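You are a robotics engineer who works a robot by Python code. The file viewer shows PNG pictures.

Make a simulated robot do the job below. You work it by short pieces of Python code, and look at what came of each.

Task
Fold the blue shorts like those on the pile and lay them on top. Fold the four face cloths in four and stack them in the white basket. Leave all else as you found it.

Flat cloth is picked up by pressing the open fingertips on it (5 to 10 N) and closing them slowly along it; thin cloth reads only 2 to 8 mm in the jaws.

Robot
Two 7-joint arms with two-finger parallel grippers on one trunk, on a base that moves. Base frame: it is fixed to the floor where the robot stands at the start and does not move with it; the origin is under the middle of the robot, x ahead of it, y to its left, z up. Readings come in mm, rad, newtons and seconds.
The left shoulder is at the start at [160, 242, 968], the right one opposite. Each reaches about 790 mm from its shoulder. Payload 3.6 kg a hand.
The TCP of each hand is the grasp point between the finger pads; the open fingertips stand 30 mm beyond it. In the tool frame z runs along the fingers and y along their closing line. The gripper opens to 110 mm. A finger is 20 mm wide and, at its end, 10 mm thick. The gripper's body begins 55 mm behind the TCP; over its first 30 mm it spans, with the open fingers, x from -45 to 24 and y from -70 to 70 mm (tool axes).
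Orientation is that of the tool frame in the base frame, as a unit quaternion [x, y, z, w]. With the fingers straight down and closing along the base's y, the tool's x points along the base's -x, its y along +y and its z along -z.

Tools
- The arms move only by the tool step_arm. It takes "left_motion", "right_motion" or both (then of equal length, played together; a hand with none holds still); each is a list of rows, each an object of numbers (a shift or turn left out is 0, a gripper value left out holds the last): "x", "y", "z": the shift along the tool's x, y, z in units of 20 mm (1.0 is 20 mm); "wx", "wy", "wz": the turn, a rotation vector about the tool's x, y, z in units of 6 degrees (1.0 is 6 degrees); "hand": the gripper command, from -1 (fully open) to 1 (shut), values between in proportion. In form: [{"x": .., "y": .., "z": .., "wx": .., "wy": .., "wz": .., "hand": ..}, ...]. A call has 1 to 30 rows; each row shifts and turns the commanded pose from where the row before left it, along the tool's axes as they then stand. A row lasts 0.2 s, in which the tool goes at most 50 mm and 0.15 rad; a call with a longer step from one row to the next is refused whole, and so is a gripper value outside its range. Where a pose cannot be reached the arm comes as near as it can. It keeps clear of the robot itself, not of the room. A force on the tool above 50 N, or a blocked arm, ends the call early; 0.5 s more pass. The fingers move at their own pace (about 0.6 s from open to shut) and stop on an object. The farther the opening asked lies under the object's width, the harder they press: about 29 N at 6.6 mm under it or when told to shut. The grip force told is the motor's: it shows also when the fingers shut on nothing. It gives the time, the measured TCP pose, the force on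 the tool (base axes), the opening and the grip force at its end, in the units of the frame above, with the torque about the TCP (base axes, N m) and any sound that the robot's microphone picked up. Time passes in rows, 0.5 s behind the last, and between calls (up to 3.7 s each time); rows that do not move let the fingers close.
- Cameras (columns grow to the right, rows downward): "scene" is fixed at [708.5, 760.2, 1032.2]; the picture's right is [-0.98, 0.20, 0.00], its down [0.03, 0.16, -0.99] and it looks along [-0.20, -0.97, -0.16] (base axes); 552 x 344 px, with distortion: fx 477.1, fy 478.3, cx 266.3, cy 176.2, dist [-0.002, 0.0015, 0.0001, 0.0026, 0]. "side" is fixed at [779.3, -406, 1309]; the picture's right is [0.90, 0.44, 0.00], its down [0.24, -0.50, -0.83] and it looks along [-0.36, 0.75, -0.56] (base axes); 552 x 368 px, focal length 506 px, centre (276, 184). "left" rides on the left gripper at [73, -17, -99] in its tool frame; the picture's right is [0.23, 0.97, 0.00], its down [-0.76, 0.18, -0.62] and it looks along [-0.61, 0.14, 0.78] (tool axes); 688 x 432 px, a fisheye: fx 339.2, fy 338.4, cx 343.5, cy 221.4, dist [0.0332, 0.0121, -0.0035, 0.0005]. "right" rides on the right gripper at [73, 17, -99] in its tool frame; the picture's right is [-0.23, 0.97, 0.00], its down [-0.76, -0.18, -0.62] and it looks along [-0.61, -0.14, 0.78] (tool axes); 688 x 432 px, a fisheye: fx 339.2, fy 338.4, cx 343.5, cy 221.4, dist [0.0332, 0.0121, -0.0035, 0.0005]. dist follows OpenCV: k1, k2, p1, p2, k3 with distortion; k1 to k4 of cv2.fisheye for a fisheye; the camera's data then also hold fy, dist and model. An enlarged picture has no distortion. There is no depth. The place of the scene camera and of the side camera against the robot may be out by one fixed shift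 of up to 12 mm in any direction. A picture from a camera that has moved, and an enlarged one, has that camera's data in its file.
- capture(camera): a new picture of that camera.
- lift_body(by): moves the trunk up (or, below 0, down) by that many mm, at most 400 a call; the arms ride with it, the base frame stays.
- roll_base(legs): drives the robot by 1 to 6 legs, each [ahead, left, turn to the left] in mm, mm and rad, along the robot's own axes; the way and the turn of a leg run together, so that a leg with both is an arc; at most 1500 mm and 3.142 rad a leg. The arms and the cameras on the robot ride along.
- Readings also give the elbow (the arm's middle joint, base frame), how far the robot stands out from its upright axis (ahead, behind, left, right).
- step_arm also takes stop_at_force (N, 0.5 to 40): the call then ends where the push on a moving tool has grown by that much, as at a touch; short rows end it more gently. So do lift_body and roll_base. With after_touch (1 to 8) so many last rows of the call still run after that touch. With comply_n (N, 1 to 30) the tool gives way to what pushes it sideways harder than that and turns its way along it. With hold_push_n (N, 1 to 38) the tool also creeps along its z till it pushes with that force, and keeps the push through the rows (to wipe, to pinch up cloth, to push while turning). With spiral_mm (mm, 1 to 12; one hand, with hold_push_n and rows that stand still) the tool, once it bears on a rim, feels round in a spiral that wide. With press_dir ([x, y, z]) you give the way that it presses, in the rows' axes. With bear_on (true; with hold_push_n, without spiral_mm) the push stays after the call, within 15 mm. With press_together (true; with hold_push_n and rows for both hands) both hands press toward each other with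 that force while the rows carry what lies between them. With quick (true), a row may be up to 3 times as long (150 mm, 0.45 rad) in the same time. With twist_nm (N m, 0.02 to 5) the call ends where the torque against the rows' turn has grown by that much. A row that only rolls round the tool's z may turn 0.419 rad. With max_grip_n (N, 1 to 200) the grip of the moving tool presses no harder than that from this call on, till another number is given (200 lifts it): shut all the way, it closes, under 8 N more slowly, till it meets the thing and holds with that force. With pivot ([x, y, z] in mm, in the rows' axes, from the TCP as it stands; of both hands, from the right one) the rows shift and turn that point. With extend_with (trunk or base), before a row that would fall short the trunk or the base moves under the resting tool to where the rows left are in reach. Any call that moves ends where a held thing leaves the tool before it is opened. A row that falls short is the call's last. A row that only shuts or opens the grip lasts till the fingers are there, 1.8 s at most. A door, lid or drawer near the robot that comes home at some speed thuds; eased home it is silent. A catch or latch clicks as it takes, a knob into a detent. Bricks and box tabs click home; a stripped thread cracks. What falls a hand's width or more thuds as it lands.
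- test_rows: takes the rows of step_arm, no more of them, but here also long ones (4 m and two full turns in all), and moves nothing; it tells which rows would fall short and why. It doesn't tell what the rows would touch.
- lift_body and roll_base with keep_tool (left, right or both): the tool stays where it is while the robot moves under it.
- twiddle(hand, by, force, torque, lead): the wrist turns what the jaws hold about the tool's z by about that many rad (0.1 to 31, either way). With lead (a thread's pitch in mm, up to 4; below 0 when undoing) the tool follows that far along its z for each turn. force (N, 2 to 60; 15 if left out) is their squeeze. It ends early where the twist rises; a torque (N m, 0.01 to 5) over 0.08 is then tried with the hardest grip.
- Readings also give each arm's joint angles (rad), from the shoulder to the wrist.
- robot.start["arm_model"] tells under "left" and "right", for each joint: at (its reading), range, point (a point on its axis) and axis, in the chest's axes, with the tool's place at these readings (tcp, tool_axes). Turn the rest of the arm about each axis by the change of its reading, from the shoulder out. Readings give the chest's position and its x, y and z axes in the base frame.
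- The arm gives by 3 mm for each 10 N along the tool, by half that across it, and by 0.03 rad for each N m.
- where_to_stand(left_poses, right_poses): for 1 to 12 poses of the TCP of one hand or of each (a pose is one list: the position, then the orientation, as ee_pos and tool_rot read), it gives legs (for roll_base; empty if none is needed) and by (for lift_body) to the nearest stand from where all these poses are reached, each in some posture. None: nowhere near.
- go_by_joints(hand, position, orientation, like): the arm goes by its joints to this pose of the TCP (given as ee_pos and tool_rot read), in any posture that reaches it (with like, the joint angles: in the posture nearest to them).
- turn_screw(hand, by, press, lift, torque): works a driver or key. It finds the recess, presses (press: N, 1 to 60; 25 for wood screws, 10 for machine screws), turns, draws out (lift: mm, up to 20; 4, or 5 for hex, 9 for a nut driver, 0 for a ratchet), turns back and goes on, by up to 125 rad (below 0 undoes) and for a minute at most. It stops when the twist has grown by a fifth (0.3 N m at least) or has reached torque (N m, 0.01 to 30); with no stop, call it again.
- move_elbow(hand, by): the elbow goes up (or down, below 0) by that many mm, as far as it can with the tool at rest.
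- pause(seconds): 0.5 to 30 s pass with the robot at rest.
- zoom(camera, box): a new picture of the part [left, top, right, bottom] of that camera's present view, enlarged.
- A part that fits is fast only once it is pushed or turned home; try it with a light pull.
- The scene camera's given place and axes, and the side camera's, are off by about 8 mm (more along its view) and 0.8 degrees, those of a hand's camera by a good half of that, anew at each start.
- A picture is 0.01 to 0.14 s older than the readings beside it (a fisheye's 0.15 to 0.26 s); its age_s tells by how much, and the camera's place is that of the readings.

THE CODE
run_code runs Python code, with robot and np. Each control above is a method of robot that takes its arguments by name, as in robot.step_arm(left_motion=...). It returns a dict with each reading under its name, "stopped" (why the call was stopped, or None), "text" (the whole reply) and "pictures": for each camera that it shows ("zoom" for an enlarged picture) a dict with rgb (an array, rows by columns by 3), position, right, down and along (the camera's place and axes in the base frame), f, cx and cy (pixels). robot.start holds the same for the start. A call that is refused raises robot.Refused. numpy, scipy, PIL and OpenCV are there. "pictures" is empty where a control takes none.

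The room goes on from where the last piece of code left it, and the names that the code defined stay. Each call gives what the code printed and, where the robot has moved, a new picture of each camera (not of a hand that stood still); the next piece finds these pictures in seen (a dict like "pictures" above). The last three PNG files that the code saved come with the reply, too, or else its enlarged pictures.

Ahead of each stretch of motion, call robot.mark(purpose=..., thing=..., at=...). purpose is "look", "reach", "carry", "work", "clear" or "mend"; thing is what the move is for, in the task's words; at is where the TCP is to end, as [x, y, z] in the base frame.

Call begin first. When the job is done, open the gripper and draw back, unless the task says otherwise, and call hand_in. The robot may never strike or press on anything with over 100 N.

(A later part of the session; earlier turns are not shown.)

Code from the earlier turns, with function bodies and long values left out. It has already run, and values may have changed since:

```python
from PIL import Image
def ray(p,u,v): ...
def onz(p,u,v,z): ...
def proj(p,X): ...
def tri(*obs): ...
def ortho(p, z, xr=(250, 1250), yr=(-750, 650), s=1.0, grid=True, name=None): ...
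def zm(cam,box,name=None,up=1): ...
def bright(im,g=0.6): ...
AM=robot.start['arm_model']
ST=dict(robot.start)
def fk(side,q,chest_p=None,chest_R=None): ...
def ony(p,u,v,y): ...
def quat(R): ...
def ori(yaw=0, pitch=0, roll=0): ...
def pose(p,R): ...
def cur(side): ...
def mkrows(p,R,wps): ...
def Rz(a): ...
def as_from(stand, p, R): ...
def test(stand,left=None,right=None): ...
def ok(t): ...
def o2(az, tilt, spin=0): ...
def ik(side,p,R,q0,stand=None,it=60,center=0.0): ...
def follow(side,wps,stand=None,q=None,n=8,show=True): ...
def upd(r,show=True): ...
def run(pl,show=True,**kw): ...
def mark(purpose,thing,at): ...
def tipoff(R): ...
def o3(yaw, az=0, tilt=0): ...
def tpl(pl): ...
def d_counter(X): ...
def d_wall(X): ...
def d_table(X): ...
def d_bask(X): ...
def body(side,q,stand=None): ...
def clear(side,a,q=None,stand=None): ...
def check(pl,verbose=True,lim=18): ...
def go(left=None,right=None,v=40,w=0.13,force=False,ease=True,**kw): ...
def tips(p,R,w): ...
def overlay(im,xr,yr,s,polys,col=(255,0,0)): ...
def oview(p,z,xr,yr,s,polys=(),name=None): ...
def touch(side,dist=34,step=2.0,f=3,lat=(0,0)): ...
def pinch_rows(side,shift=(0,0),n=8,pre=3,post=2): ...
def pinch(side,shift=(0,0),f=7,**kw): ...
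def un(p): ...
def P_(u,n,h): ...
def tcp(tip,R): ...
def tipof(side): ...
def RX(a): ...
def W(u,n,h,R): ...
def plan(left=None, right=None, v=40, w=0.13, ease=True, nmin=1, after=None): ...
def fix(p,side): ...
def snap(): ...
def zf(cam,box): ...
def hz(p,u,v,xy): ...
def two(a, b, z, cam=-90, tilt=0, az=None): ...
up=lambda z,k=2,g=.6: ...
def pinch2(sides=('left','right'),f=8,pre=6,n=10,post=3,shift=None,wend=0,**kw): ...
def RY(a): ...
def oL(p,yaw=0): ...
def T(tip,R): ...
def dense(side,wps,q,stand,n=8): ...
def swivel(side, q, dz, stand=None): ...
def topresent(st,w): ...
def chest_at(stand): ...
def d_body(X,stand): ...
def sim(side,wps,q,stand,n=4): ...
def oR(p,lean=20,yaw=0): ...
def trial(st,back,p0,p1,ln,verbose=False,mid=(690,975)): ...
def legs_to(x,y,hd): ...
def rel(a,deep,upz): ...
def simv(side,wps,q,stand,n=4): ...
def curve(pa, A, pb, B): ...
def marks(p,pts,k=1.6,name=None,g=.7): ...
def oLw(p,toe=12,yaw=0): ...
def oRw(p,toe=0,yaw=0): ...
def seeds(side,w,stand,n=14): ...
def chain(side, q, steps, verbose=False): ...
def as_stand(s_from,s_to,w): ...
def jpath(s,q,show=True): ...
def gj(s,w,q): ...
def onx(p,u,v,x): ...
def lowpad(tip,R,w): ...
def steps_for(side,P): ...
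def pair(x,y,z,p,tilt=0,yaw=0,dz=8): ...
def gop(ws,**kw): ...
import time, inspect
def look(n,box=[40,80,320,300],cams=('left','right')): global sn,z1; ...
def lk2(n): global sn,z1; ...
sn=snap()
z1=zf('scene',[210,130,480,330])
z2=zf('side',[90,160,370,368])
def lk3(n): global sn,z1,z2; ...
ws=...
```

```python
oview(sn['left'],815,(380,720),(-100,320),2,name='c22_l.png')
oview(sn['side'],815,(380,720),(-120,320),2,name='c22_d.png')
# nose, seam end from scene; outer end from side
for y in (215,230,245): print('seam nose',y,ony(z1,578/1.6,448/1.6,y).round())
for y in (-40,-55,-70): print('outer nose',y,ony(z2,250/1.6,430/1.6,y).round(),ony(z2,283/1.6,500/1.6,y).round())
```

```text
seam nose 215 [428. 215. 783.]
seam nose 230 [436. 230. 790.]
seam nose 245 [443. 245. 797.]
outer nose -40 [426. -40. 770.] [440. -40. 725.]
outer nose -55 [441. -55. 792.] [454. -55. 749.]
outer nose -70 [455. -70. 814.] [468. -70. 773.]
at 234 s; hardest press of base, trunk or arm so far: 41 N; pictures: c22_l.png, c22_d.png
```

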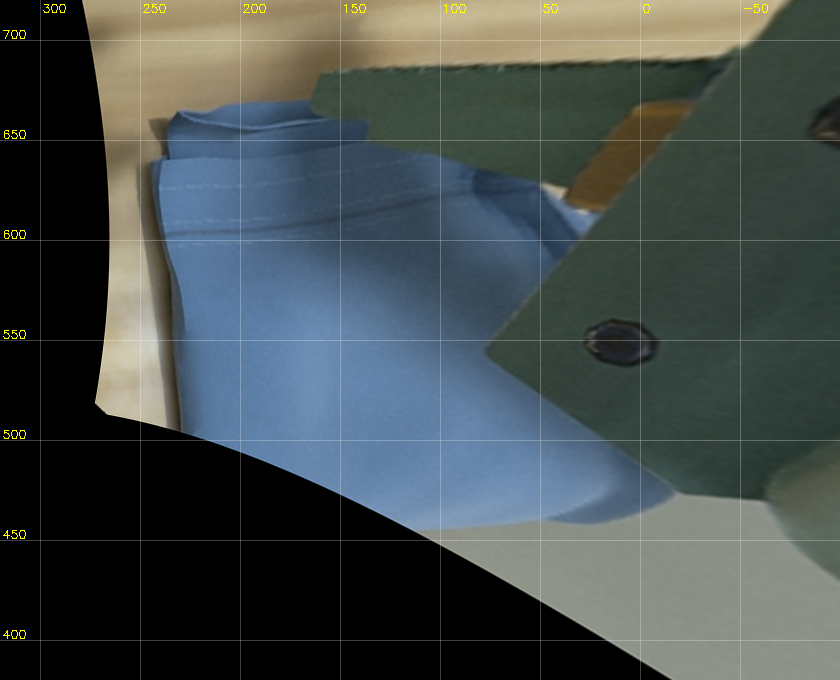

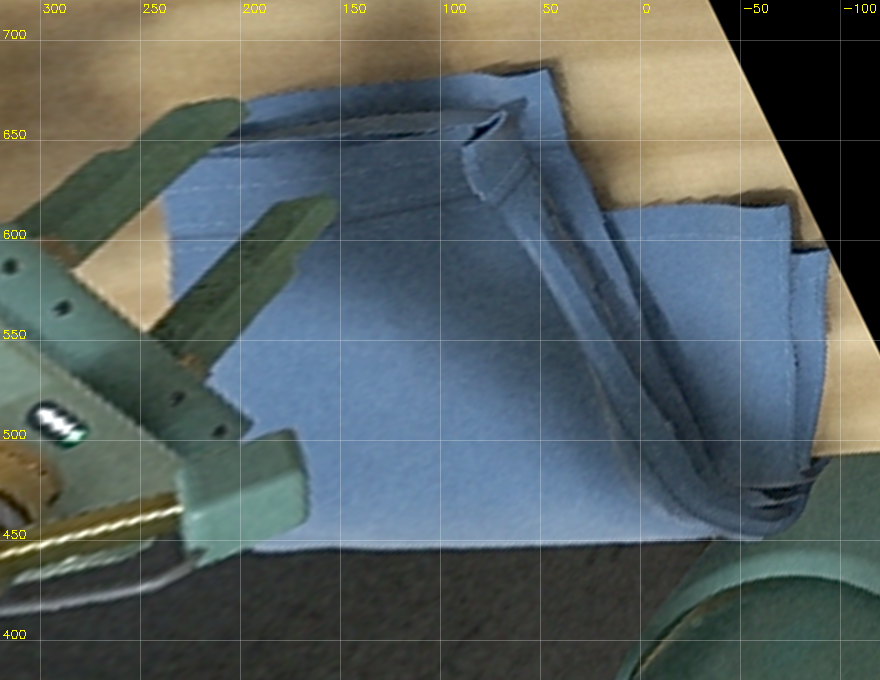

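```python
edge=lambda y:450-(y-451)*0.062
def fo(side,p,yaw=0,tl=8,tr=-20): return oLw(p,tl,yaw) if side=='left' else oRw(p,tr,yaw)
print(fo('left',90)[:,2].round(2),fo('right',90)[:,2].round(2),fo('right',90)[:,0].round(2))
YG={'left':192,'right':8};YP={'left':-326,'right':-510}
def scoop_wps(s):
    y=YG[s];R=fo(s,90,2)
    return [T([470,y,930],fo(s,65,2)),T([385,y,800],R),T([edge(y),y,765],R),T([edge(y)-10,y,845],R),T([edge(y)-10,y,810],R),T([490,y,910],fo(s,80,2)),T([560,y,1110],fo(s,55,0))]
for G in [(86,113,0),(0,113,0),(-60,113,0),(0,60,0)]:
    print(G)
    for s in('left','right'):
        simv(s,scoop_wps(s),np.array(ST[s+'_joint angles']),G+(1275,))
```

```text
[ 0.99 -0.14 -0.  ] [ 0.94 -0.34 -0.  ] [-0.34 -0.94 -0.  ]
(86, 113, 0)
   left [447. 195. 941.] [ 0.65  0.59 -1.64  2.18  0.02 -1.83  0.63] wall 796 body -23 jl 0.33 err 0 elb [ 277.  503. 1048.] cnt 81 tab 206
   left [359. 195. 800.] [ 0.32  0.36 -1.84  1.4  -0.71 -1.95  1.22] wall 798 body -54 jl 0.46 err 0 elb [195. 438. 982.] cnt 0 tab 203
   left [440. 195. 765.] [ 0.43  0.24 -1.84  1.08 -0.69 -1.76  1.32] wall 797 body 8 jl 0.64 err 0 elb [230. 402. 985.] cnt 24 tab 122
   left [430. 195. 845.] [ 0.49  0.42 -1.82  1.56 -0.62 -1.85  1.08] wall 797 body 0 jl 0.70 err 0 elb [ 243.  456. 1005.] cnt 18 tab 138
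   left [430. 195. 810.] [ 0.46  0.36 -1.83  1.38 -0.66 -1.82  1.17] wall 798 body 4 jl 0.74 err 0 elb [236. 437. 995.] cnt 13 tab 132
   left [465. 195. 914.] [ 0.64  0.54 -1.74  1.93 -0.35 -1.77  0.79] wall 795 body -15 jl 0.58 err 0 elb [ 275.  490. 1038.] cnt 58 tab 155
   left [ 539.  196. 1125.] [ 1.    0.52 -1.1   2.3   0.98 -2.07  0.36] wall 794 body 3 jl 0.19 err 0 elb [ 358.  488. 1122.] cnt 157 tab 275
   right [448.  16. 940.] [ 0.28  0.32 -1.24  2.02 -0.09 -2.17  0.43] wall 369 body -32 jl 0.49 err 0 elb [ 203. -200.  981.] cnt 333 tab 205
   right [360.  16. 800.] [ 0.09  0.2  -1.45  1.26 -0.69 -2.11  1.23] wall 369 body -63 jl 0.60 err 0 elb [ 139. -161.  963.] cnt 313 tab 205
   right [453.  16. 765.] [ 0.28  0.05 -1.45  0.86 -0.66 -1.89  1.3 ] wall 425 body -32 jl 0.45 err 0 elb [ 197. -114.  971.] cnt 328 tab 112
   right [443.  16. 845.] [ 0.26  0.24 -1.43  1.4  -0.6  -2.01  1.03] wall 400 body -21 jl 0.51 err 0 elb [ 193. -175.  973.] cnt 315 tab 129
   right [443.  16. 810.] [ 0.26  0.18 -1.44  1.21 -0.63 -1.97  1.14] wall 404 body -20 jl 0.58 err 0 elb [ 191. -156.  970.] cnt 318 tab 123
   right [466.  16. 914.] [ 0.33  0.33 -1.36  1.79 -0.37 -2.03  0.67] wall 372 body -23 jl 0.64 err 0 elb [ 212. -202.  984.] cnt 319 tab 155
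   right [ 540.   17. 1124.] [ 0.53 -0.1  -0.72  2.1   0.33 -2.55 -0.08] wall 374 body -6 jl 0.31 err 0 elb [ 285.  -80. 1013.] cnt 420 tab 230
(0, 113, 0)
   left [447. 195. 941.] [ 0.77  0.56 -1.54  1.98  0.07 -1.57  0.51] wall 796 body 61 jl 0.53 err 0 elb [ 222.  496. 1068.] cnt 97 tab 206
   left [359. 195. 800.] [ 0.41  0.34 -1.73  1.3  -0.76 -1.7   1.15] wall 798 body 17 jl 0.62 err 0 elb [141. 431. 990.] cnt 7 tab 203
   left [440. 195. 765.] [ 0.51  0.15 -1.75  0.84 -0.79 -1.51  1.33] wall 797 body 30 jl 0.55 err 0 elb [172. 373. 994.] cnt 45 tab 122
   left [430. 195. 845.] [ 0.57  0.38 -1.7   1.4  -0.68 -1.58  1.03] wall 797 body 44 jl 0.63 err 0 elb [ 184.  443. 1014.] cnt 27 tab 138
   left [430. 195. 810.] [ 0.54  0.3  -1.72  1.2  -0.73 -1.56  1.14] wall 798 body 48 jl 0.70 err 0 elb [ 178.  420. 1004.] cnt 25 tab 132
   left [465. 195. 914.] [ 0.72  0.5  -1.62  1.74 -0.36 -1.49  0.7 ] wall 795 body 56 jl 0.77 err 0 elb [ 213.  478. 1049.] cnt 66 tab 155
   left [ 539.  196. 1125.] [ 1.17  0.53 -1.2   1.98  0.91 -1.7   0.16] wall 794 body 86 jl 0.48 err 0 elb [ 294.  488. 1164.] cnt 199 tab 335
   right [448.  16. 940.] [ 0.45  0.28 -1.16  1.82 -0.02 -1.97  0.34] wall 382 body 31 jl 0.67 err 0 elb [ 167. -189.  997.] cnt 333 tab 205
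   right [360.  16. 800.] [ 0.24  0.15 -1.4   1.14 -0.69 -1.92  1.15] wall 385 body -22 jl 0.55 err 0 elb [ 101. -147.  969.] cnt 313 tab 205
   right [453.  16. 765.] [ 0.45 -0.14 -1.44  0.44 -0.71 -1.64  1.36] wall 447 body -21 jl 0.27 err 0 elb [158. -58. 996.] cnt 328 tab 112
   right [443.  16. 845.] [ 0.41  0.17 -1.37  1.21 -0.61 -1.8   0.98] wall 425 body -4 jl 0.40 err 0 elb [ 152. -153.  985.] cnt 315 tab 129
   right [443.  16. 810.] [ 0.41  0.09 -1.39  0.99 -0.64 -1.76  1.1 ] wall 430 body 7 jl 0.49 err 0 elb [ 151. -128.  984.] cnt 318 tab 123
   right [466.  16. 914.] [ 0.47  0.27 -1.27  1.59 -0.35 -1.81  0.59] wall 392 body 14 jl 0.56 err 0 elb [ 170. -184.  998.] cnt 319 tab 155
   right [ 540.   17. 1124.] [ 0.75 -0.03 -0.7   1.79  0.38 -2.31 -0.1 ] wall 391 body 47 jl 0.37 err 0 elb [ 253. -101. 1052.] cnt 420 tab 282
(-60, 113, 0)
   left [447. 195. 941.] [ 0.85  0.52 -1.49  1.8   0.09 -1.39  0.43] wall 796 body 112 jl 0.71 err 0 elb [ 182.  483. 1079.] cnt 106 tab 206
   left [359. 195. 800.] [ 0.47  0.29 -1.65  1.17 -0.83 -1.52  1.13] wall 798 body 40 jl 0.69 err 0 elb [101. 417. 995.] cnt 15 tab 203
   left [440. 195. 765.] [ 0.57 -0.01 -1.7   0.48 -0.93 -1.31  1.45] wall 797 body 27 jl 0.39 err 0 elb [ 128.  323. 1004.] cnt 82 tab 122
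   left [430. 195. 845.] [ 0.62  0.31 -1.61  1.22 -0.75 -1.39  1.01] wall 797 body 51 jl 0.52 err 0 elb [ 140.  423. 1018.] cnt 37 tab 138
   left [430. 195. 810.] [ 0.59  0.22 -1.64  1.   -0.82 -1.37  1.15] wall 798 body 64 jl 0.63 err 0 elb [ 135.  396. 1009.] cnt 39 tab 132
   left [465. 195. 914.] [ 0.75  0.44 -1.52  1.56 -0.39 -1.28  0.64] wall 795 body 76 jl 0.70 err 0 elb [ 168.  461. 1053.] cnt 72 tab 155
   left [ 539.  196. 1125.] [ 1.25  0.47 -1.23  1.73  0.89 -1.48  0.01] wall 794 body 130 jl 0.72 err 0 elb [ 248.  472. 1181.] cnt 216 tab 367
   right [448.  16. 940.] [ 0.57  0.24 -1.13  1.64 -0.01 -1.82  0.28] wall 394 body 63 jl 0.64 err 0 elb [ 141. -176. 1013.] cnt 333 tab 205
   right [360.  16. 800.] [ 0.35  0.09 -1.36  0.99 -0.7  -1.77  1.12] wall 401 body -3 jl 0.49 err 0 elb [  74. -128.  978.] cnt 313 tab 205
   right [453.  16. 765.] [ 0.57 -0.27 -1.42  0.12 -0.78 -1.45  1.41] wall 469 body -15 jl 0.08 err 24 elb [ 126.  -17. 1024.] cnt 331 tab 118
   right [443.  16. 845.] [ 0.61 -0.37 -0.3   0.03 -1.87 -1.47  1.4 ] wall 483 body 12 jl 0.00 err 46 elb [ 151.   -7. 1047.] cnt 302 tab 103
   right [443.  16. 810.] [ 0.57 -0.35 -0.32  0.03 -1.89 -1.44  1.42] wall 483 body 10 jl 0.00 err 18 elb [ 145.  -12. 1040.] cnt 314 tab 115
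   right [466.  16. 914.] [ 0.77 -0.4  -1.57  0.03 -0.42 -1.34  1.11] wall 484 body 19 jl 0.00 err 108 elb [ 159.   20. 1070.] cnt 281 tab 66
   right [ 540.   17. 1124.] [ 1.53 -0.4  -1.57  0.03  1.05 -1.31 -0.27] wall 487 body 59 jl 0.00 err 140 elb [ 248.   20. 1254.] cnt 407 tab 363
(0, 60, 0)
   left [447. 195. 941.] [ 0.75  0.73 -1.51  2.05  0.01 -1.45  0.49] wall 771 body 73 jl 0.46 err 0 elb [ 200.  487. 1084.] cnt 108 tab 206
   left [359. 195. 800.] [ 0.36  0.48 -1.64  1.37 -0.89 -1.62  1.17] wall 798 body 33 jl 0.56 err 0 elb [124. 420. 999.] cnt 17 tab 203
   left [440. 195. 765.] [ 0.48  0.3  -1.65  0.95 -0.92 -1.45  1.34] wall 797 body 60 jl 0.70 err 0 elb [162. 365. 996.] cnt 51 tab 122
   left [430. 195. 845.] [ 0.52  0.52 -1.62  1.47 -0.8  -1.49  1.03] wall 797 body 71 jl 0.77 err 0 elb [ 164.  431. 1021.] cnt 36 tab 138
   left [430. 195. 810.] [ 0.49  0.44 -1.63  1.28 -0.85 -1.48  1.15] wall 798 body 74 jl 0.84 err 0 elb [ 161.  409. 1009.] cnt 33 tab 132
   left [465. 195. 914.] [ 0.66  0.65 -1.55  1.81 -0.45 -1.37  0.69] wall 795 body 75 jl 0.71 err 0 elb [ 189.  467. 1059.] cnt 73 tab 155
   left [ 539.  196. 1125.] [ 1.2   0.71 -1.22  2.05  0.93 -1.56  0.1 ] wall 794 body 99 jl 0.42 err 0 elb [ 271.  484. 1182.] cnt 217 tab 361
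   right [448.  16. 940.] [ 0.48  0.12 -1.2   1.69 -0.03 -2.02  0.37] wall 343 body 11 jl 0.52 err 0 elb [ 177. -193.  996.] cnt 333 tab 205
   right [360.  16. 800.] [ 0.27 -0.02 -1.45  0.96 -0.63 -1.96  1.18] wall 380 body -49 jl 0.38 err 0 elb [ 110. -147.  972.] cnt 313 tab 205
   right [453.  16. 765.] [ 0.47 -0.26 -1.48  0.33 -0.64 -1.67  1.35] wall 417 body -52 jl 0.09 err 20 elb [ 159.  -73. 1009.] cnt 334 tab 115
   right [443.  16. 845.] [ 0.45  0.01 -1.42  1.04 -0.56 -1.85  1.02] wall 413 body -25 jl 0.27 err 0 elb [ 162. -155.  990.] cnt 315 tab 129
   right [443.  16. 810.] [ 0.44 -0.09 -1.44  0.77 -0.59 -1.79  1.15] wall 414 body -23 jl 0.31 err 0 elb [ 159. -124.  993.] cnt 318 tab 123
   right [466.  16. 914.] [ 0.51  0.11 -1.32  1.45 -0.33 -1.87  0.63] wall 387 body -7 jl 0.40 err 0 elb [ 182. -189.  998.] cnt 319 tab 155
   right [ 540.   17. 1124.] [ 0.78 -0.16 -0.75  1.66  0.31 -2.3  -0.05] wall 385 body 31 jl 0.24 err 0 elb [ 255. -113. 1064.] cnt 420 tab 290
at 234 s; hardest press of base, trunk or arm so far: 41 N; pictures: none, as the robot has not moved
```

```python
def simm(side,wps,q,stand,n=3):
    rg=np.array(AM[side]['range']);m=dict(wall=1e9,hwall=1e9,body=1e9,cnt=1e9,tab=1e9,bask=1e9,jl=9,err=0)
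    for x in dense(side,wps,q,stand,n):
        q,ep,er,pts=ik(side,x[0],x[1],q,stand,it=12);m['err']=max(m['err'],ep+200*er)
        X,r,k,_=body(side,q,stand);dw=d_wall(X)-r
        m['wall']=min(m['wall'],dw[:k].min());m['hwall']=min(m['hwall'],dw[k:].min());m['body']=min(m['body'],(d_body(X,stand)-r)[6:].min())
        m['cnt']=min(m['cnt'],(d_counter(X)-r).min());m['tab']=min(m['tab'],(d_table(X)-r)[:k].min());m['bask']=min(m['bask'],(d_bask(X)-r).min())
        m['jl']=min(m['jl'],np.min(np.minimum(q-rg[:,0],rg[:,1]-q)))
        if m['err']>5: break
    return q,m
def sc(m): return -1e3 if m['err']>5 else min(m['wall']-10,m['hwall']+15,m['body']+20,m['cnt']-10,m['tab'],m['bask']+20,m['jl']*250)
def fmt(m): return {k:(round(v,2) if k=='jl' else round(v)) for k,v in m.items() if v<120}
def scoop_wps(s,tr):
    y=YG[s];f=lambda p,yw=2:fo(s,p,yw,tr=tr);R=f(88)
    return [T([470,y,930],f(65)),T([385,y,800],R),T([edge(y),y,765],R),T([edge(y)-10,y,845],R),T([edge(y)-10,y,810],R),T([480,y,910],f(78)),T([520,y,1090],f(50,0))]
res=[]
t0=time.time()
for tr in(-10,-20):
  for gx in(-120,-60,0):
    for gy in(90,140):
      for gz in(1130,1200,1275):
        G=(gx,gy,0,gz);out={}
        for s in('left','right'):
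            out[s]=simm(s,scoop_wps(s,tr),np.array(ST[s+'_joint angles']),G)
        res.append((min(sc(out['left'][1]),sc(out['right'][1])),tr,G,out))
res.sort(key=lambda a:-a[0])
for a in res[:10]: print(round(a[0]),a[1],a[2],fmt(a[3]['left'][1]),fmt(a[3]['right'][1]))
print(time.time()-t0)
```

```text
3 -10 (-60, 140, 0, 1275) {'body': 18, 'cnt': 13, 'jl': np.float64(0.34), 'err': 0} {'body': 25, 'jl': np.float64(0.39), 'err': 0}
1 -10 (0, 90, 0, 1275) {'body': 24, 'cnt': 11, 'jl': np.float64(0.37), 'err': 0} {'body': -14, 'jl': np.float64(0.33), 'err': 0}
-6 -10 (0, 140, 0, 1275) {'body': 8, 'cnt': 4, 'jl': np.float64(0.45), 'err': 0} {'body': 7, 'jl': np.float64(0.42), 'err': 0}
-6 -20 (0, 140, 0, 1275) {'body': 8, 'cnt': 4, 'jl': np.float64(0.45), 'err': 0} {'body': -5, 'tab': 113, 'jl': np.float64(0.38), 'err': 0}
-15 -20 (0, 90, 0, 1275) {'body': 24, 'cnt': 11, 'jl': np.float64(0.37), 'err': 0} {'body': -35, 'tab': 113, 'jl': np.float64(0.19), 'err': 0}
-40 -10 (-120, 90, 0, 1200) {'body': 84, 'cnt': -30, 'jl': np.float64(0.59), 'err': 0} {'body': 43, 'jl': np.float64(0.33), 'err': 0}
-40 -20 (-120, 90, 0, 1200) {'body': 84, 'cnt': -30, 'jl': np.float64(0.59), 'err': 0} {'body': 34, 'tab': 113, 'jl': np.float64(0.25), 'err': 0}
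-47 -10 (-60, 90, 0, 1200) {'body': 39, 'cnt': -37, 'jl': np.float64(0.38), 'err': 0} {'body': 12, 'jl': np.float64(0.25), 'err': 0}
-47 -20 (-60, 90, 0, 1200) {'body': 39, 'cnt': -37, 'jl': np.float64(0.38), 'err': 0} {'body': 4, 'tab': 113, 'jl': np.float64(0.18), 'err': 0}
-47 -10 (-120, 140, 0, 1200) {'body': 72, 'cnt': -37, 'jl': np.float64(0.59), 'err': 0} {'body': 64, 'jl': np.float64(0.47), 'err': 0}
5.520906209945679
at 234 s; hardest press of base, trunk or arm so far: 41 N; pictures: none, as the robot has not moved
```

```python
res=[];t0=time.time()
qL0=np.array(ST['left_joint angles']);qR0=np.array(ST['right_joint angles'])
qs={'left':{0:qL0,60:swivel('left',qL0,60)[0],110:swivel('left',qL0,110)[0]},'right':{0:qR0,60:swivel('right',qR0,60)[0]}}
for gx in(-130,-70,-10):
  for gy in(30,80,130):
    for gd in(-10,0,10):
      for gz in(1230,1275):
        G=(gx,gy,gd,gz);out={}
        for s in('left','right'):
            c=[(e,)+simm(s,scoop_wps(s,-14),q,G,2) for e,q in qs[s].items()]
            out[s]=max(c,key=lambda a:sc(a[2])-a[0]*.05)
        res.append((min(sc(out['left'][2]),sc(out['right'][2])),G,out))
res.sort(key=lambda a:-a[0])
for a in res[:12]: print(round(a[0]),a[1],a[2]['left'][0],fmt(a[2]['left'][2]),a[2]['right'][0],fmt(a[2]['right'][2]))
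print(time.time()-t0)
```

```text
34 (-10, 130, 0, 1275) 110 {'body': 24, 'cnt': 44, 'jl': np.float64(0.25), 'err': 0} 60 {'body': 16, 'tab': 118, 'jl': np.float64(0.36), 'err': 0}
30 (-130, 30, 10, 1230) 110 {'body': 100, 'cnt': 40, 'jl': np.float64(0.44), 'err': 0} 60 {'body': 49, 'tab': 118, 'jl': np.float64(0.21), 'err': 0}
28 (-10, 130, 10, 1275) 110 {'body': 8, 'cnt': 42, 'jl': np.float64(0.21), 'err': 0} 0 {'body': 12, 'tab': 118, 'jl': np.float64(0.32), 'err': 0}
27 (-70, 30, 0, 1230) 110 {'body': 85, 'cnt': 37, 'jl': np.float64(0.42), 'err': 0} 60 {'body': 9, 'tab': 118, 'jl': np.float64(0.14), 'err': 0}
24 (-130, 80, 10, 1230) 110 {'body': 70, 'cnt': 34, 'jl': np.float64(0.28), 'err': 0} 60 {'body': 69, 'tab': 118, 'jl': np.float64(0.48), 'err': 0}
22 (-130, 130, 0, 1230) 110 {'body': 92, 'cnt': 32, 'jl': np.float64(0.33), 'err': 0} 60 {'body': 73, 'tab': 118, 'jl': np.float64(0.38), 'err': 0}
21 (-70, 30, 10, 1230) 110 {'body': 87, 'cnt': 32, 'jl': np.float64(0.44), 'err': 0} 60 {'body': 20, 'tab': 118, 'jl': np.float64(0.09), 'err': 0}
20 (-70, 130, -10, 1230) 110 {'body': 50, 'cnt': 30, 'jl': np.float64(0.3), 'err': 0} 60 {'body': 36, 'tab': 118, 'jl': np.float64(0.32), 'err': 0}
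19 (-70, 80, 0, 1230) 110 {'body': 66, 'cnt': 29, 'jl': np.float64(0.35), 'err': 0} 60 {'body': 27, 'tab': 118, 'jl': np.float64(0.38), 'err': 0}
16 (-70, 80, 10, 1230) 110 {'body': 67, 'cnt': 26, 'jl': np.float64(0.35), 'err': 0} 0 {'body': 19, 'tab': 118, 'jl': np.float64(0.3), 'err': 0}
15 (-70, 130, 0, 1230) 110 {'body': 52, 'cnt': 25, 'jl': np.float64(0.29), 'err': 0} 60 {'body': 44, 'tab': 118, 'jl': np.float64(0.43), 'err': 0}
13 (-70, 130, 10, 1230) 110 {'body': 53, 'cnt': 23, 'jl': np.float64(0.26), 'err': 0} 0 {'body': 36, 'tab': 118, 'jl': np.float64(0.26), 'err': 0}
13.416563510894775
at 234 s; hardest press of base, trunk or arm so far: 41 N; pictures: none, as the robot has not moved
```

```python
def scoop_wps(s,tr,P=80):
    y=YG[s];f=lambda p,yw=2:fo(s,p,yw,tr=tr);R=f(P)
    return [T([470,y,930],f(60)),T([385,y,805],R),T([edge(y)+8,y,765],R),T([edge(y),y,845],R),T([edge(y)-8,y,810],R),T([480,y,910],f(72)),T([520,y,1090],f(48,0))]
G=(-40,120,0,1275);QE={}
for s in('left','right'):
    for e,q in qs[s].items():
        q1,m=simm(s,scoop_wps(s,-14),q,G);QE[s,e]=q1;print(s,e,q1.round(2),fmt(m))
def lay_wps(s,tr=-14):
    y=YP[s];f=lambda p:fo(s,p,0,tr=tr)
    return [T([770,y,1080],f(40)),T([725,y,1020],f(40)),T([630,y,935],f(48)),T([572,y,845],f(55)),T([490,y,910],f(55))]
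res=[];t0=time.time()
for ax in(100,160,220,270):
  for ay in(-200,-140,-80,-20):
    for ad in(-10,-20,-30,-40):
        A=(ax,ay,ad,1275);out={}
        for s in('left','right'):
            c=[(e,)+simm(s,lay_wps(s),QE[s,e],A,2) for e in qs[s] if not(s=='left' and e==0)]
            out[s]=max(c,key=lambda a:sc(a[2])-a[0]*.05)
        res.append((min(sc(out['left'][2]),sc(out['right'][2])),A,out))
res.sort(key=lambda a:-a[0])
for a in res[:10]: print(round(a[0]),a[1],a[2]['left'][0],fmt(a[2]['left'][2]),a[2]['right'][0],fmt(a[2]['right'][2]))
print(time.time()-t0)
```

```text
left 0 [ 1.19  0.49 -1.2   1.91  1.04 -1.71  0.15] {'body': 33, 'cnt': 17, 'tab': 112, 'jl': np.float64(0.56), 'err': 0}
left 60 [ 1.55  0.54 -1.63  1.91  1.09 -1.46  0.34] {'body': 37, 'cnt': 39, 'tab': 112, 'jl': np.float64(0.51), 'err': 0}
left 110 [ 1.84  0.48 -1.98  1.91  1.09 -1.23  0.49] {'body': 39, 'cnt': 58, 'tab': 112, 'jl': np.float64(0.26), 'err': 0}
right 0 [ 0.75  0.02 -0.64  1.82  0.6  -2.33 -0.12] {'body': 10, 'tab': 108, 'jl': np.float64(0.42), 'err': 0}
right 60 [ 1.06  0.3  -1.05  1.82  1.07 -2.36  0.36] {'body': 25, 'tab': 108, 'jl': np.float64(0.45), 'err': 0}
42 (160, -80, -30, 1275) 60 {'body': 29, 'tab': 112, 'jl': np.float64(0.26), 'err': 0} 0 {'wall': 65, 'hwall': 27, 'tab': 114, 'jl': np.float64(0.36), 'err': 0}
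27 (160, -80, -20, 1275) 60 {'body': 15, 'tab': 112, 'jl': np.float64(0.11), 'err': 0} 0 {'wall': 41, 'hwall': 27, 'tab': 114, 'jl': np.float64(0.42), 'err': 0}
26 (220, -20, -40, 1275) 60 {'body': 41, 'tab': 112, 'jl': np.float64(0.11), 'err': 0} 0 {'wall': 93, 'hwall': 27, 'tab': 114, 'jl': np.float64(0.3), 'err': 0}
18 (160, -20, -30, 1275) 60 {'body': 49, 'tab': 112, 'jl': np.float64(0.07), 'err': 0} 0 {'wall': 94, 'hwall': 29, 'tab': 114, 'jl': np.float64(0.23), 'err': 4}
9 (220, -80, -30, 1275) 60 {'body': -11, 'tab': 112, 'jl': np.float64(0.13), 'err': 0} 0 {'wall': 65, 'hwall': 27, 'tab': 114, 'jl': np.float64(0.39), 'err': 0}
7 (160, -140, -30, 1275) 60 {'body': -3, 'tab': 112, 'jl': np.float64(0.08), 'err': 0} 0 {'wall': 17, 'hwall': 27, 'body': 104, 'tab': 114, 'jl': np.float64(0.32), 'err': 0}
0 (220, -80, -40, 1275) 60 {'body': -2, 'tab': 112, 'jl': np.float64(0.0), 'err': 0} 0 {'wall': 89, 'hwall': 27, 'tab': 114, 'jl': np.float64(0.31), 'err': 0}
0 (220, -20, -30, 1275) 60 {'body': 3, 'tab': 112, 'jl': np.float64(0.0), 'err': 0} 0 {'wall': 93, 'hwall': 27, 'tab': 114, 'jl': np.float64(0.52), 'err': 0}
0 (270, -20, -40, 1275) 60 {'body': 11, 'tab': 112, 'jl': np.float64(0.0), 'err': 0} 0 {'wall': 93, 'hwall': 27, 'tab': 114, 'jl': np.float64(0.5), 'err': 0}
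-8 (270, -80, -40, 1275) 60 {'body': -28, 'tab': 112, 'jl': np.float64(0.0), 'err': 0} 0 {'wall': 81, 'hwall': 27, 'tab': 114, 'jl': np.float64(0.4), 'err': 0}
7.493016004562378
at 234 s; hardest press of base, trunk or arm so far: 41 N; pictures: none, as the robot has not moved
```

```python
TR=-14
fs=lambda s,p,yw=2: fo(s,p,yw,tr=TR)
mark('reach','blue shorts',[350,100,790])
r=upd(robot.roll_base(legs=legs_to(-40,118,0)),False)
r=upd(robot.move_elbow(hand='left',by=80))
W={s:[T([470,YG[s],925],fs(s,52))+(60,),T([392,YG[s],885],fs(s,72))+(100,),lowpad([372,YG[s],728],fs(s,80),100)] for s in YG}
go(W['left'],W['right'],v=40)
sn=snap()
for c in('left','right'): Image.fromarray(up(sn[c],1.5,.7)).save(f'c23_{c}.png')
```

```text
left [513.9 224.5 926.6] F [0.1, 0.4, -0.8] w 45.1 g 0.1 elb [ 292.  484. 1207.] q [ 1.46  0.5  -1.91  1.63  1.02 -1.04  0.27]
right [523.4  85.5 926.5] F [-0.2, 0.1, 0.1] w 45.1 g 0.1 elb [ 235. -169. 1055.] q [ 0.82  0.22 -0.96  1.47  0.85 -1.48 -0.32]
base [-39.7, 116.1, 0.005] chest [-6.3, 116.8, 1274.0] t 237.3
  > hardest press of base, trunk or arm so far: 41 N
  > stops so far: 1
left clear {'arm-counter': 40} elbow end [ 193.  415. 1023.] zmin 1023.0 q [ 0.76  0.26 -2.15  1.36 -0.2  -1.87  1.34] ikerr 0 
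right clear {} elbow end [  95. -176.  974.] zmin 974.0 q [ 0.34  0.26 -1.45  1.28 -0.6  -1.73  0.96] ikerr 0 
11 rows: every row is in reach
left [350.6 196.2 783.2] F [-0.2, 1.2, 0.0] w 100.0 g 0.0 elb [ 192.  417. 1023.] q [ 0.76  0.27 -2.15  1.37 -0.21 -1.86  1.34]
right [350.9  14.6 782.7] F [0.1, 0.0, 0.2] w 100.0 g 0.2 elb [  93. -177.  975.] q [ 0.33  0.26 -1.45  1.29 -0.6  -1.72  0.96]
base [-39.8, 116.1, 0.005] chest [-6.7, 116.7, 1274.3] t 240.2
  > left joints allow a turn about the tool's z of: [4.712, -2.094]
  > right joints allow a turn about the tool's z of: [2.269, -4.887]
  > hardest press of base, trunk or arm so far: 41 N
  > stops so far: 1
at 240 s; hardest press of base, trunk or arm so far: 41 N; pictures: scene, right, left, side, c23_left.png, c23_right.png
```

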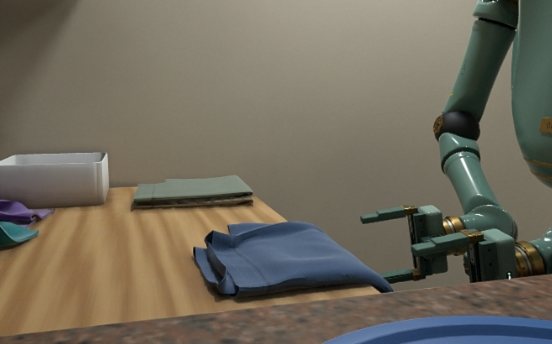

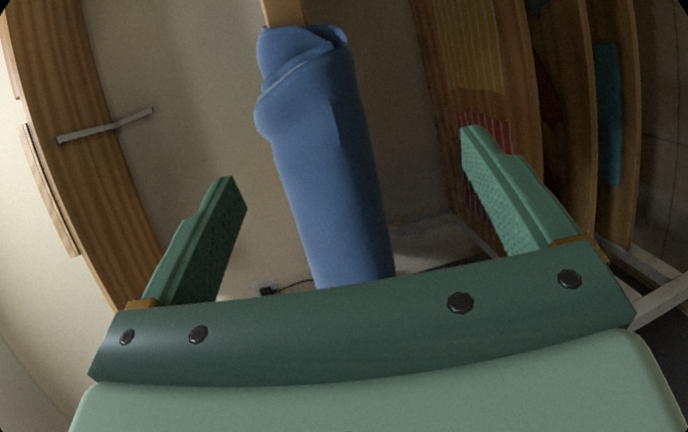

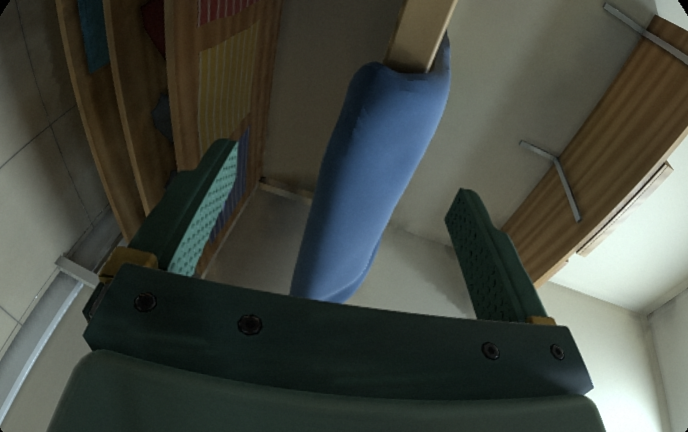

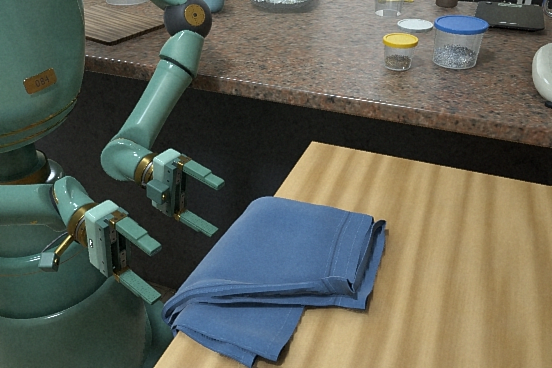

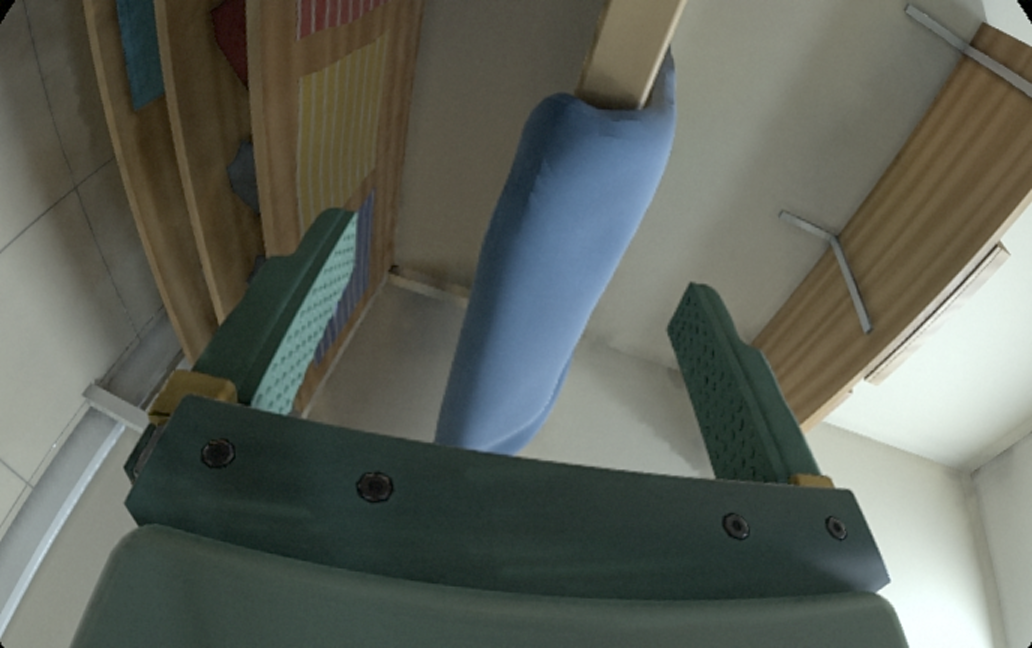

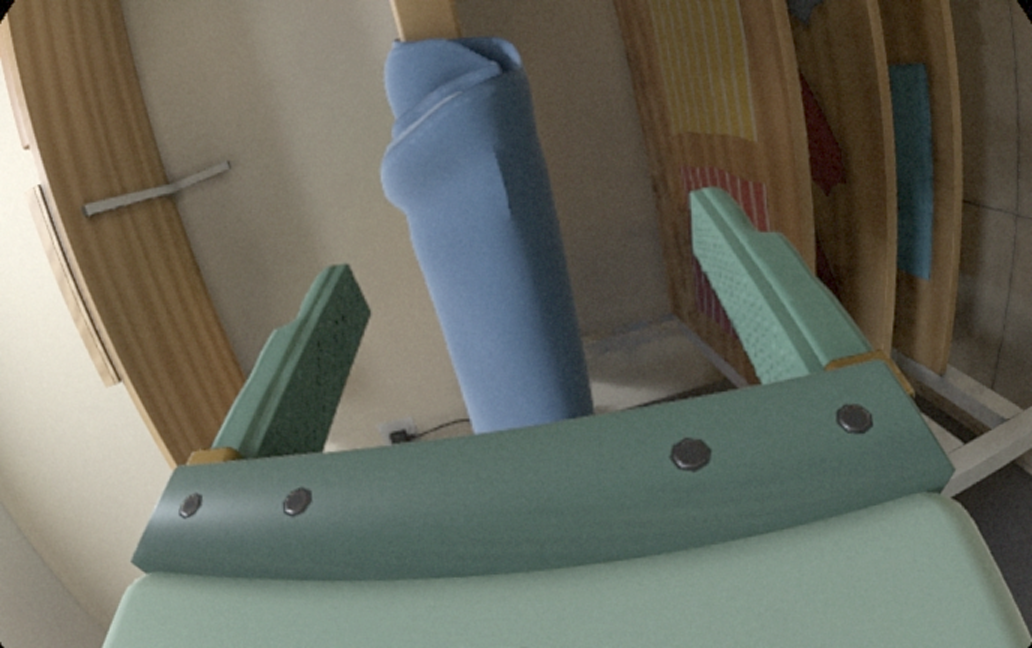

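```python
for x in(430,450):
    print(x,'L',[onx(sn['left'],u/1.5,v/1.5,x).round().tolist() for u,v in[(522,140),(480,270),(440,430),(560,95),(600,110),(675,110)]])
    print(x,'R',[onx(sn['right'],u/1.5,v/1.5,x).round().tolist() for u,v in[(530,100),(560,230),(590,400),(520,50),(505,70),(385,70)]])
print('slab',[onx(sn['left'],u/1.5,v/1.5,463).round().tolist() for u,v in[(577,92),(645,105)]],[onx(sn['right'],u/1.5,v/1.5,485).round().tolist() for u,v in[(400,38),(460,38)]])
```

```text
430 L [[430.0, 212.0, 765.0], [430.0, 151.0, 762.0], [430.0, 28.0, 760.0], [430.0, 232.0, 773.0], [430.0, 231.0, 787.0], [430.0, 240.0, 810.0]]
430 R [[430.0, -36.0, 758.0], [430.0, 15.0, 757.0], [430.0, 97.0, 758.0], [430.0, -55.0, 758.0], [430.0, -49.0, 765.0], [430.0, -60.0, 806.0]]
450 L [[450.0, 204.0, 763.0], [450.0, 135.0, 759.0], [450.0, -3.0, 758.0], [450.0, 226.0, 772.0], [450.0, 225.0, 788.0], [450.0, 235.0, 814.0]]
450 R [[450.0, -36.0, 755.0], [450.0, 21.0, 754.0], [450.0, 111.0, 755.0], [450.0, -57.0, 755.0], [450.0, -50.0, 762.0], [450.0, -62.0, 808.0]]
slab [[463.0, 226.0, 778.0], [463.0, 230.0, 805.0]] [[485.0, -79.0, 802.0], [485.0, -72.0, 775.0]]
at 240 s; hardest press of base, trunk or arm so far: 41 N; pictures: none, as the robot has not moved
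```

```python
mark('reach','blue shorts',[440,100,855])
YG={'left':192,'right':6}
W={s:[lowpad([430,YG[s],742],fs(s,80),108),lowpad([edge(YG[s])+11,YG[s],745],fs(s,80),108),lowpad([edge(YG[s])+9,YG[s],763],fs(s,80),108),lowpad([edge(YG[s])-10,YG[s],769],fs(s,80),108),lowpad([edge(YG[s])-11,YG[s],800],fs(s,80),108)] for s in YG}
IGN={'hand-table'}
go(W['left'],W['right'],v=14)
sn=snap()
for c in('left','right'): Image.fromarray(up(sn[c],1.3,.7)).save(f'c24_{c}.png')
z1=zf('scene',[290,170,490,310]);Image.fromarray(up(z1,1.6,.5)).save('c24_s.png')
```

```text
left clear {'arm-counter': 41, 'hand-table': 70} elbow end [ 246.  436. 1079.] zmin 1026.0 q [ 1.01  0.33 -2.12  1.54 -0.09 -1.74  1.19] ikerr 0 
right clear {'hand-table': 60} elbow end [ 152. -191. 1000.] zmin 975.0 q [ 0.53  0.3  -1.38  1.44 -0.44 -1.63  0.72] ikerr 0 
15 rows: every row is in reach
left [435.1 195.9 858.1] F [-0.5, 1.1, -0.4] w 108.1 g 0.2 elb [ 246.  436. 1078.] q [ 1.01  0.33 -2.11  1.54 -0.09 -1.74  1.18]
right [447.1  12.2 857.9] F [-0.2, 0.1, -0.3] w 108.1 g 0.1 elb [ 151. -191.  999.] q [ 0.53  0.3  -1.37  1.44 -0.44 -1.64  0.71]
base [-39.8, 116.1, 0.005] chest [-6.4, 116.6, 1273.9] t 244.3
  > left joints allow a turn about the tool's z of: [4.538, -2.793]
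  > right joints allow a turn about the tool's z of: [2.793, -4.712]
  > hardest press of base, trunk or arm so far: 41 N
  > stops so far: 1
at 244 s; hardest press of base, trunk or arm so far: 41 N; pictures: scene, right, left, side, c24_left.png, c24_right.png, c24_s.png
```

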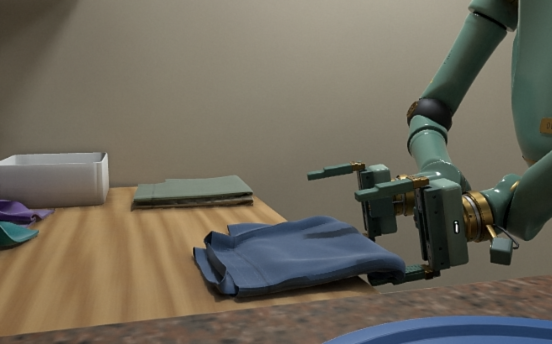

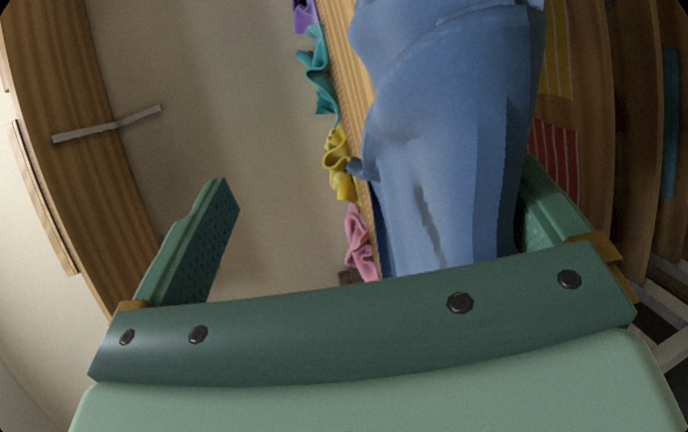

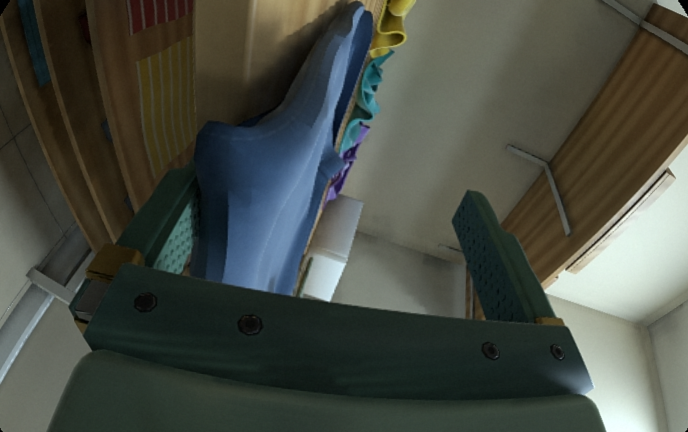

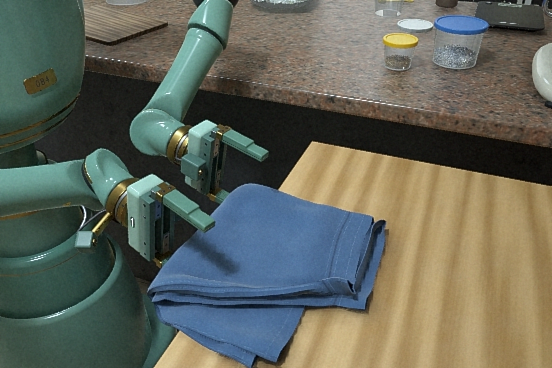

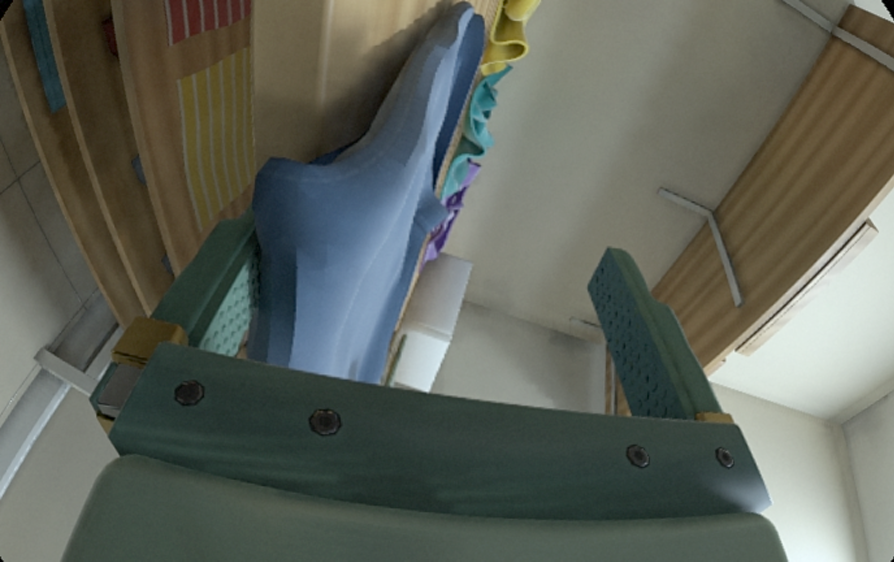

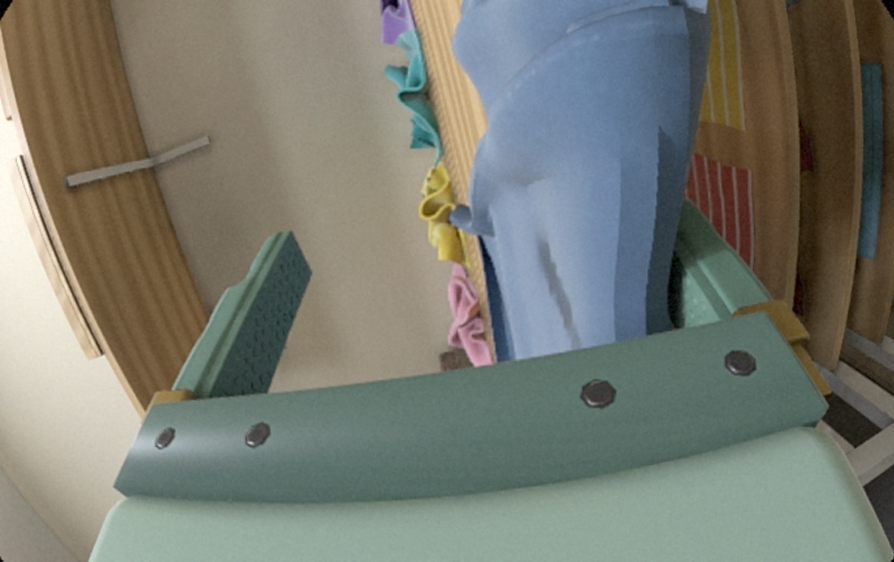

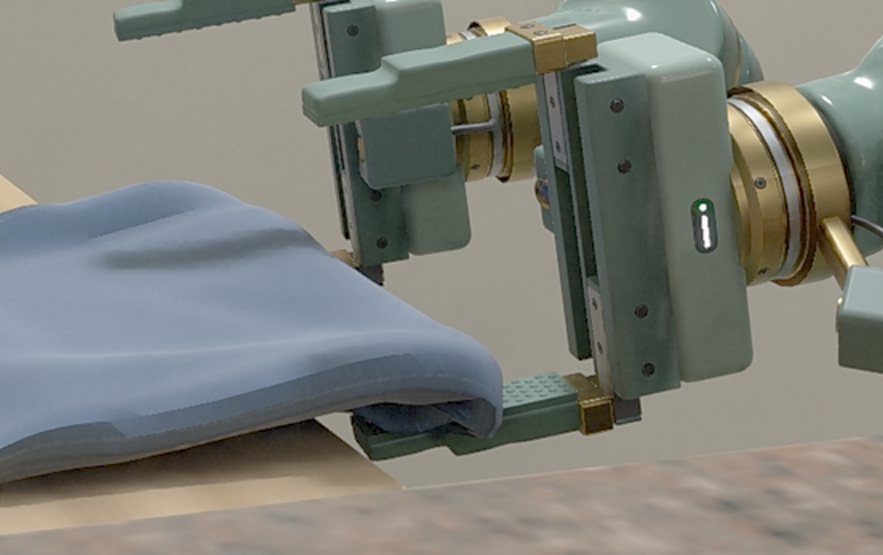

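```python
m={}
for s in YG:
    R_=fs(s,80);wp=[]
    for w in [96,82,68,54,42,31,21,14]:
        wp.append(lowpad([edge(YG[s])-11,YG[s],802],R_,w))
    last=lowpad([edge(YG[s])-11,YG[s],802],R_,14)
    wp+=[(last[0],R_,0)]*3
    m[s+'_motion']=mkrows(*cur(s),wp)
mark('reach','blue shorts',last[0])
r=upd(robot.step_arm(**m))
z1=zf('scene',[290,190,490,330]);Image.fromarray(up(z1,1.6,.5)).save('c25_s.png')
```

```text
left [426.7 194.7 814. ] F [0.3, 1.5, 0.6] w 8.4 g 28.9 elb [ 231.  414. 1056.] q [ 0.92  0.26 -2.15  1.35 -0.15 -1.71  1.28]
right [439.6  12.6 814. ] F [-0.4, -0.1, 0.3] w 10.1 g 28.8 elb [ 144. -171.  992.] q [ 0.5   0.24 -1.41  1.24 -0.53 -1.58  0.85]
base [-39.7, 116.1, 0.005] chest [-6.5, 116.6, 1274.3] t 247.1
  > left joints allow a turn about the tool's z of: [4.538, -2.443]
  > right joints allow a turn about the tool's z of: [2.443, -4.712]
  > hardest press of base, trunk or arm so far: 41 N
  > stops so far: 1
at 247 s; hardest press of base, trunk or arm so far: 41 N; pictures: scene, right, left, side, c25_s.png
```

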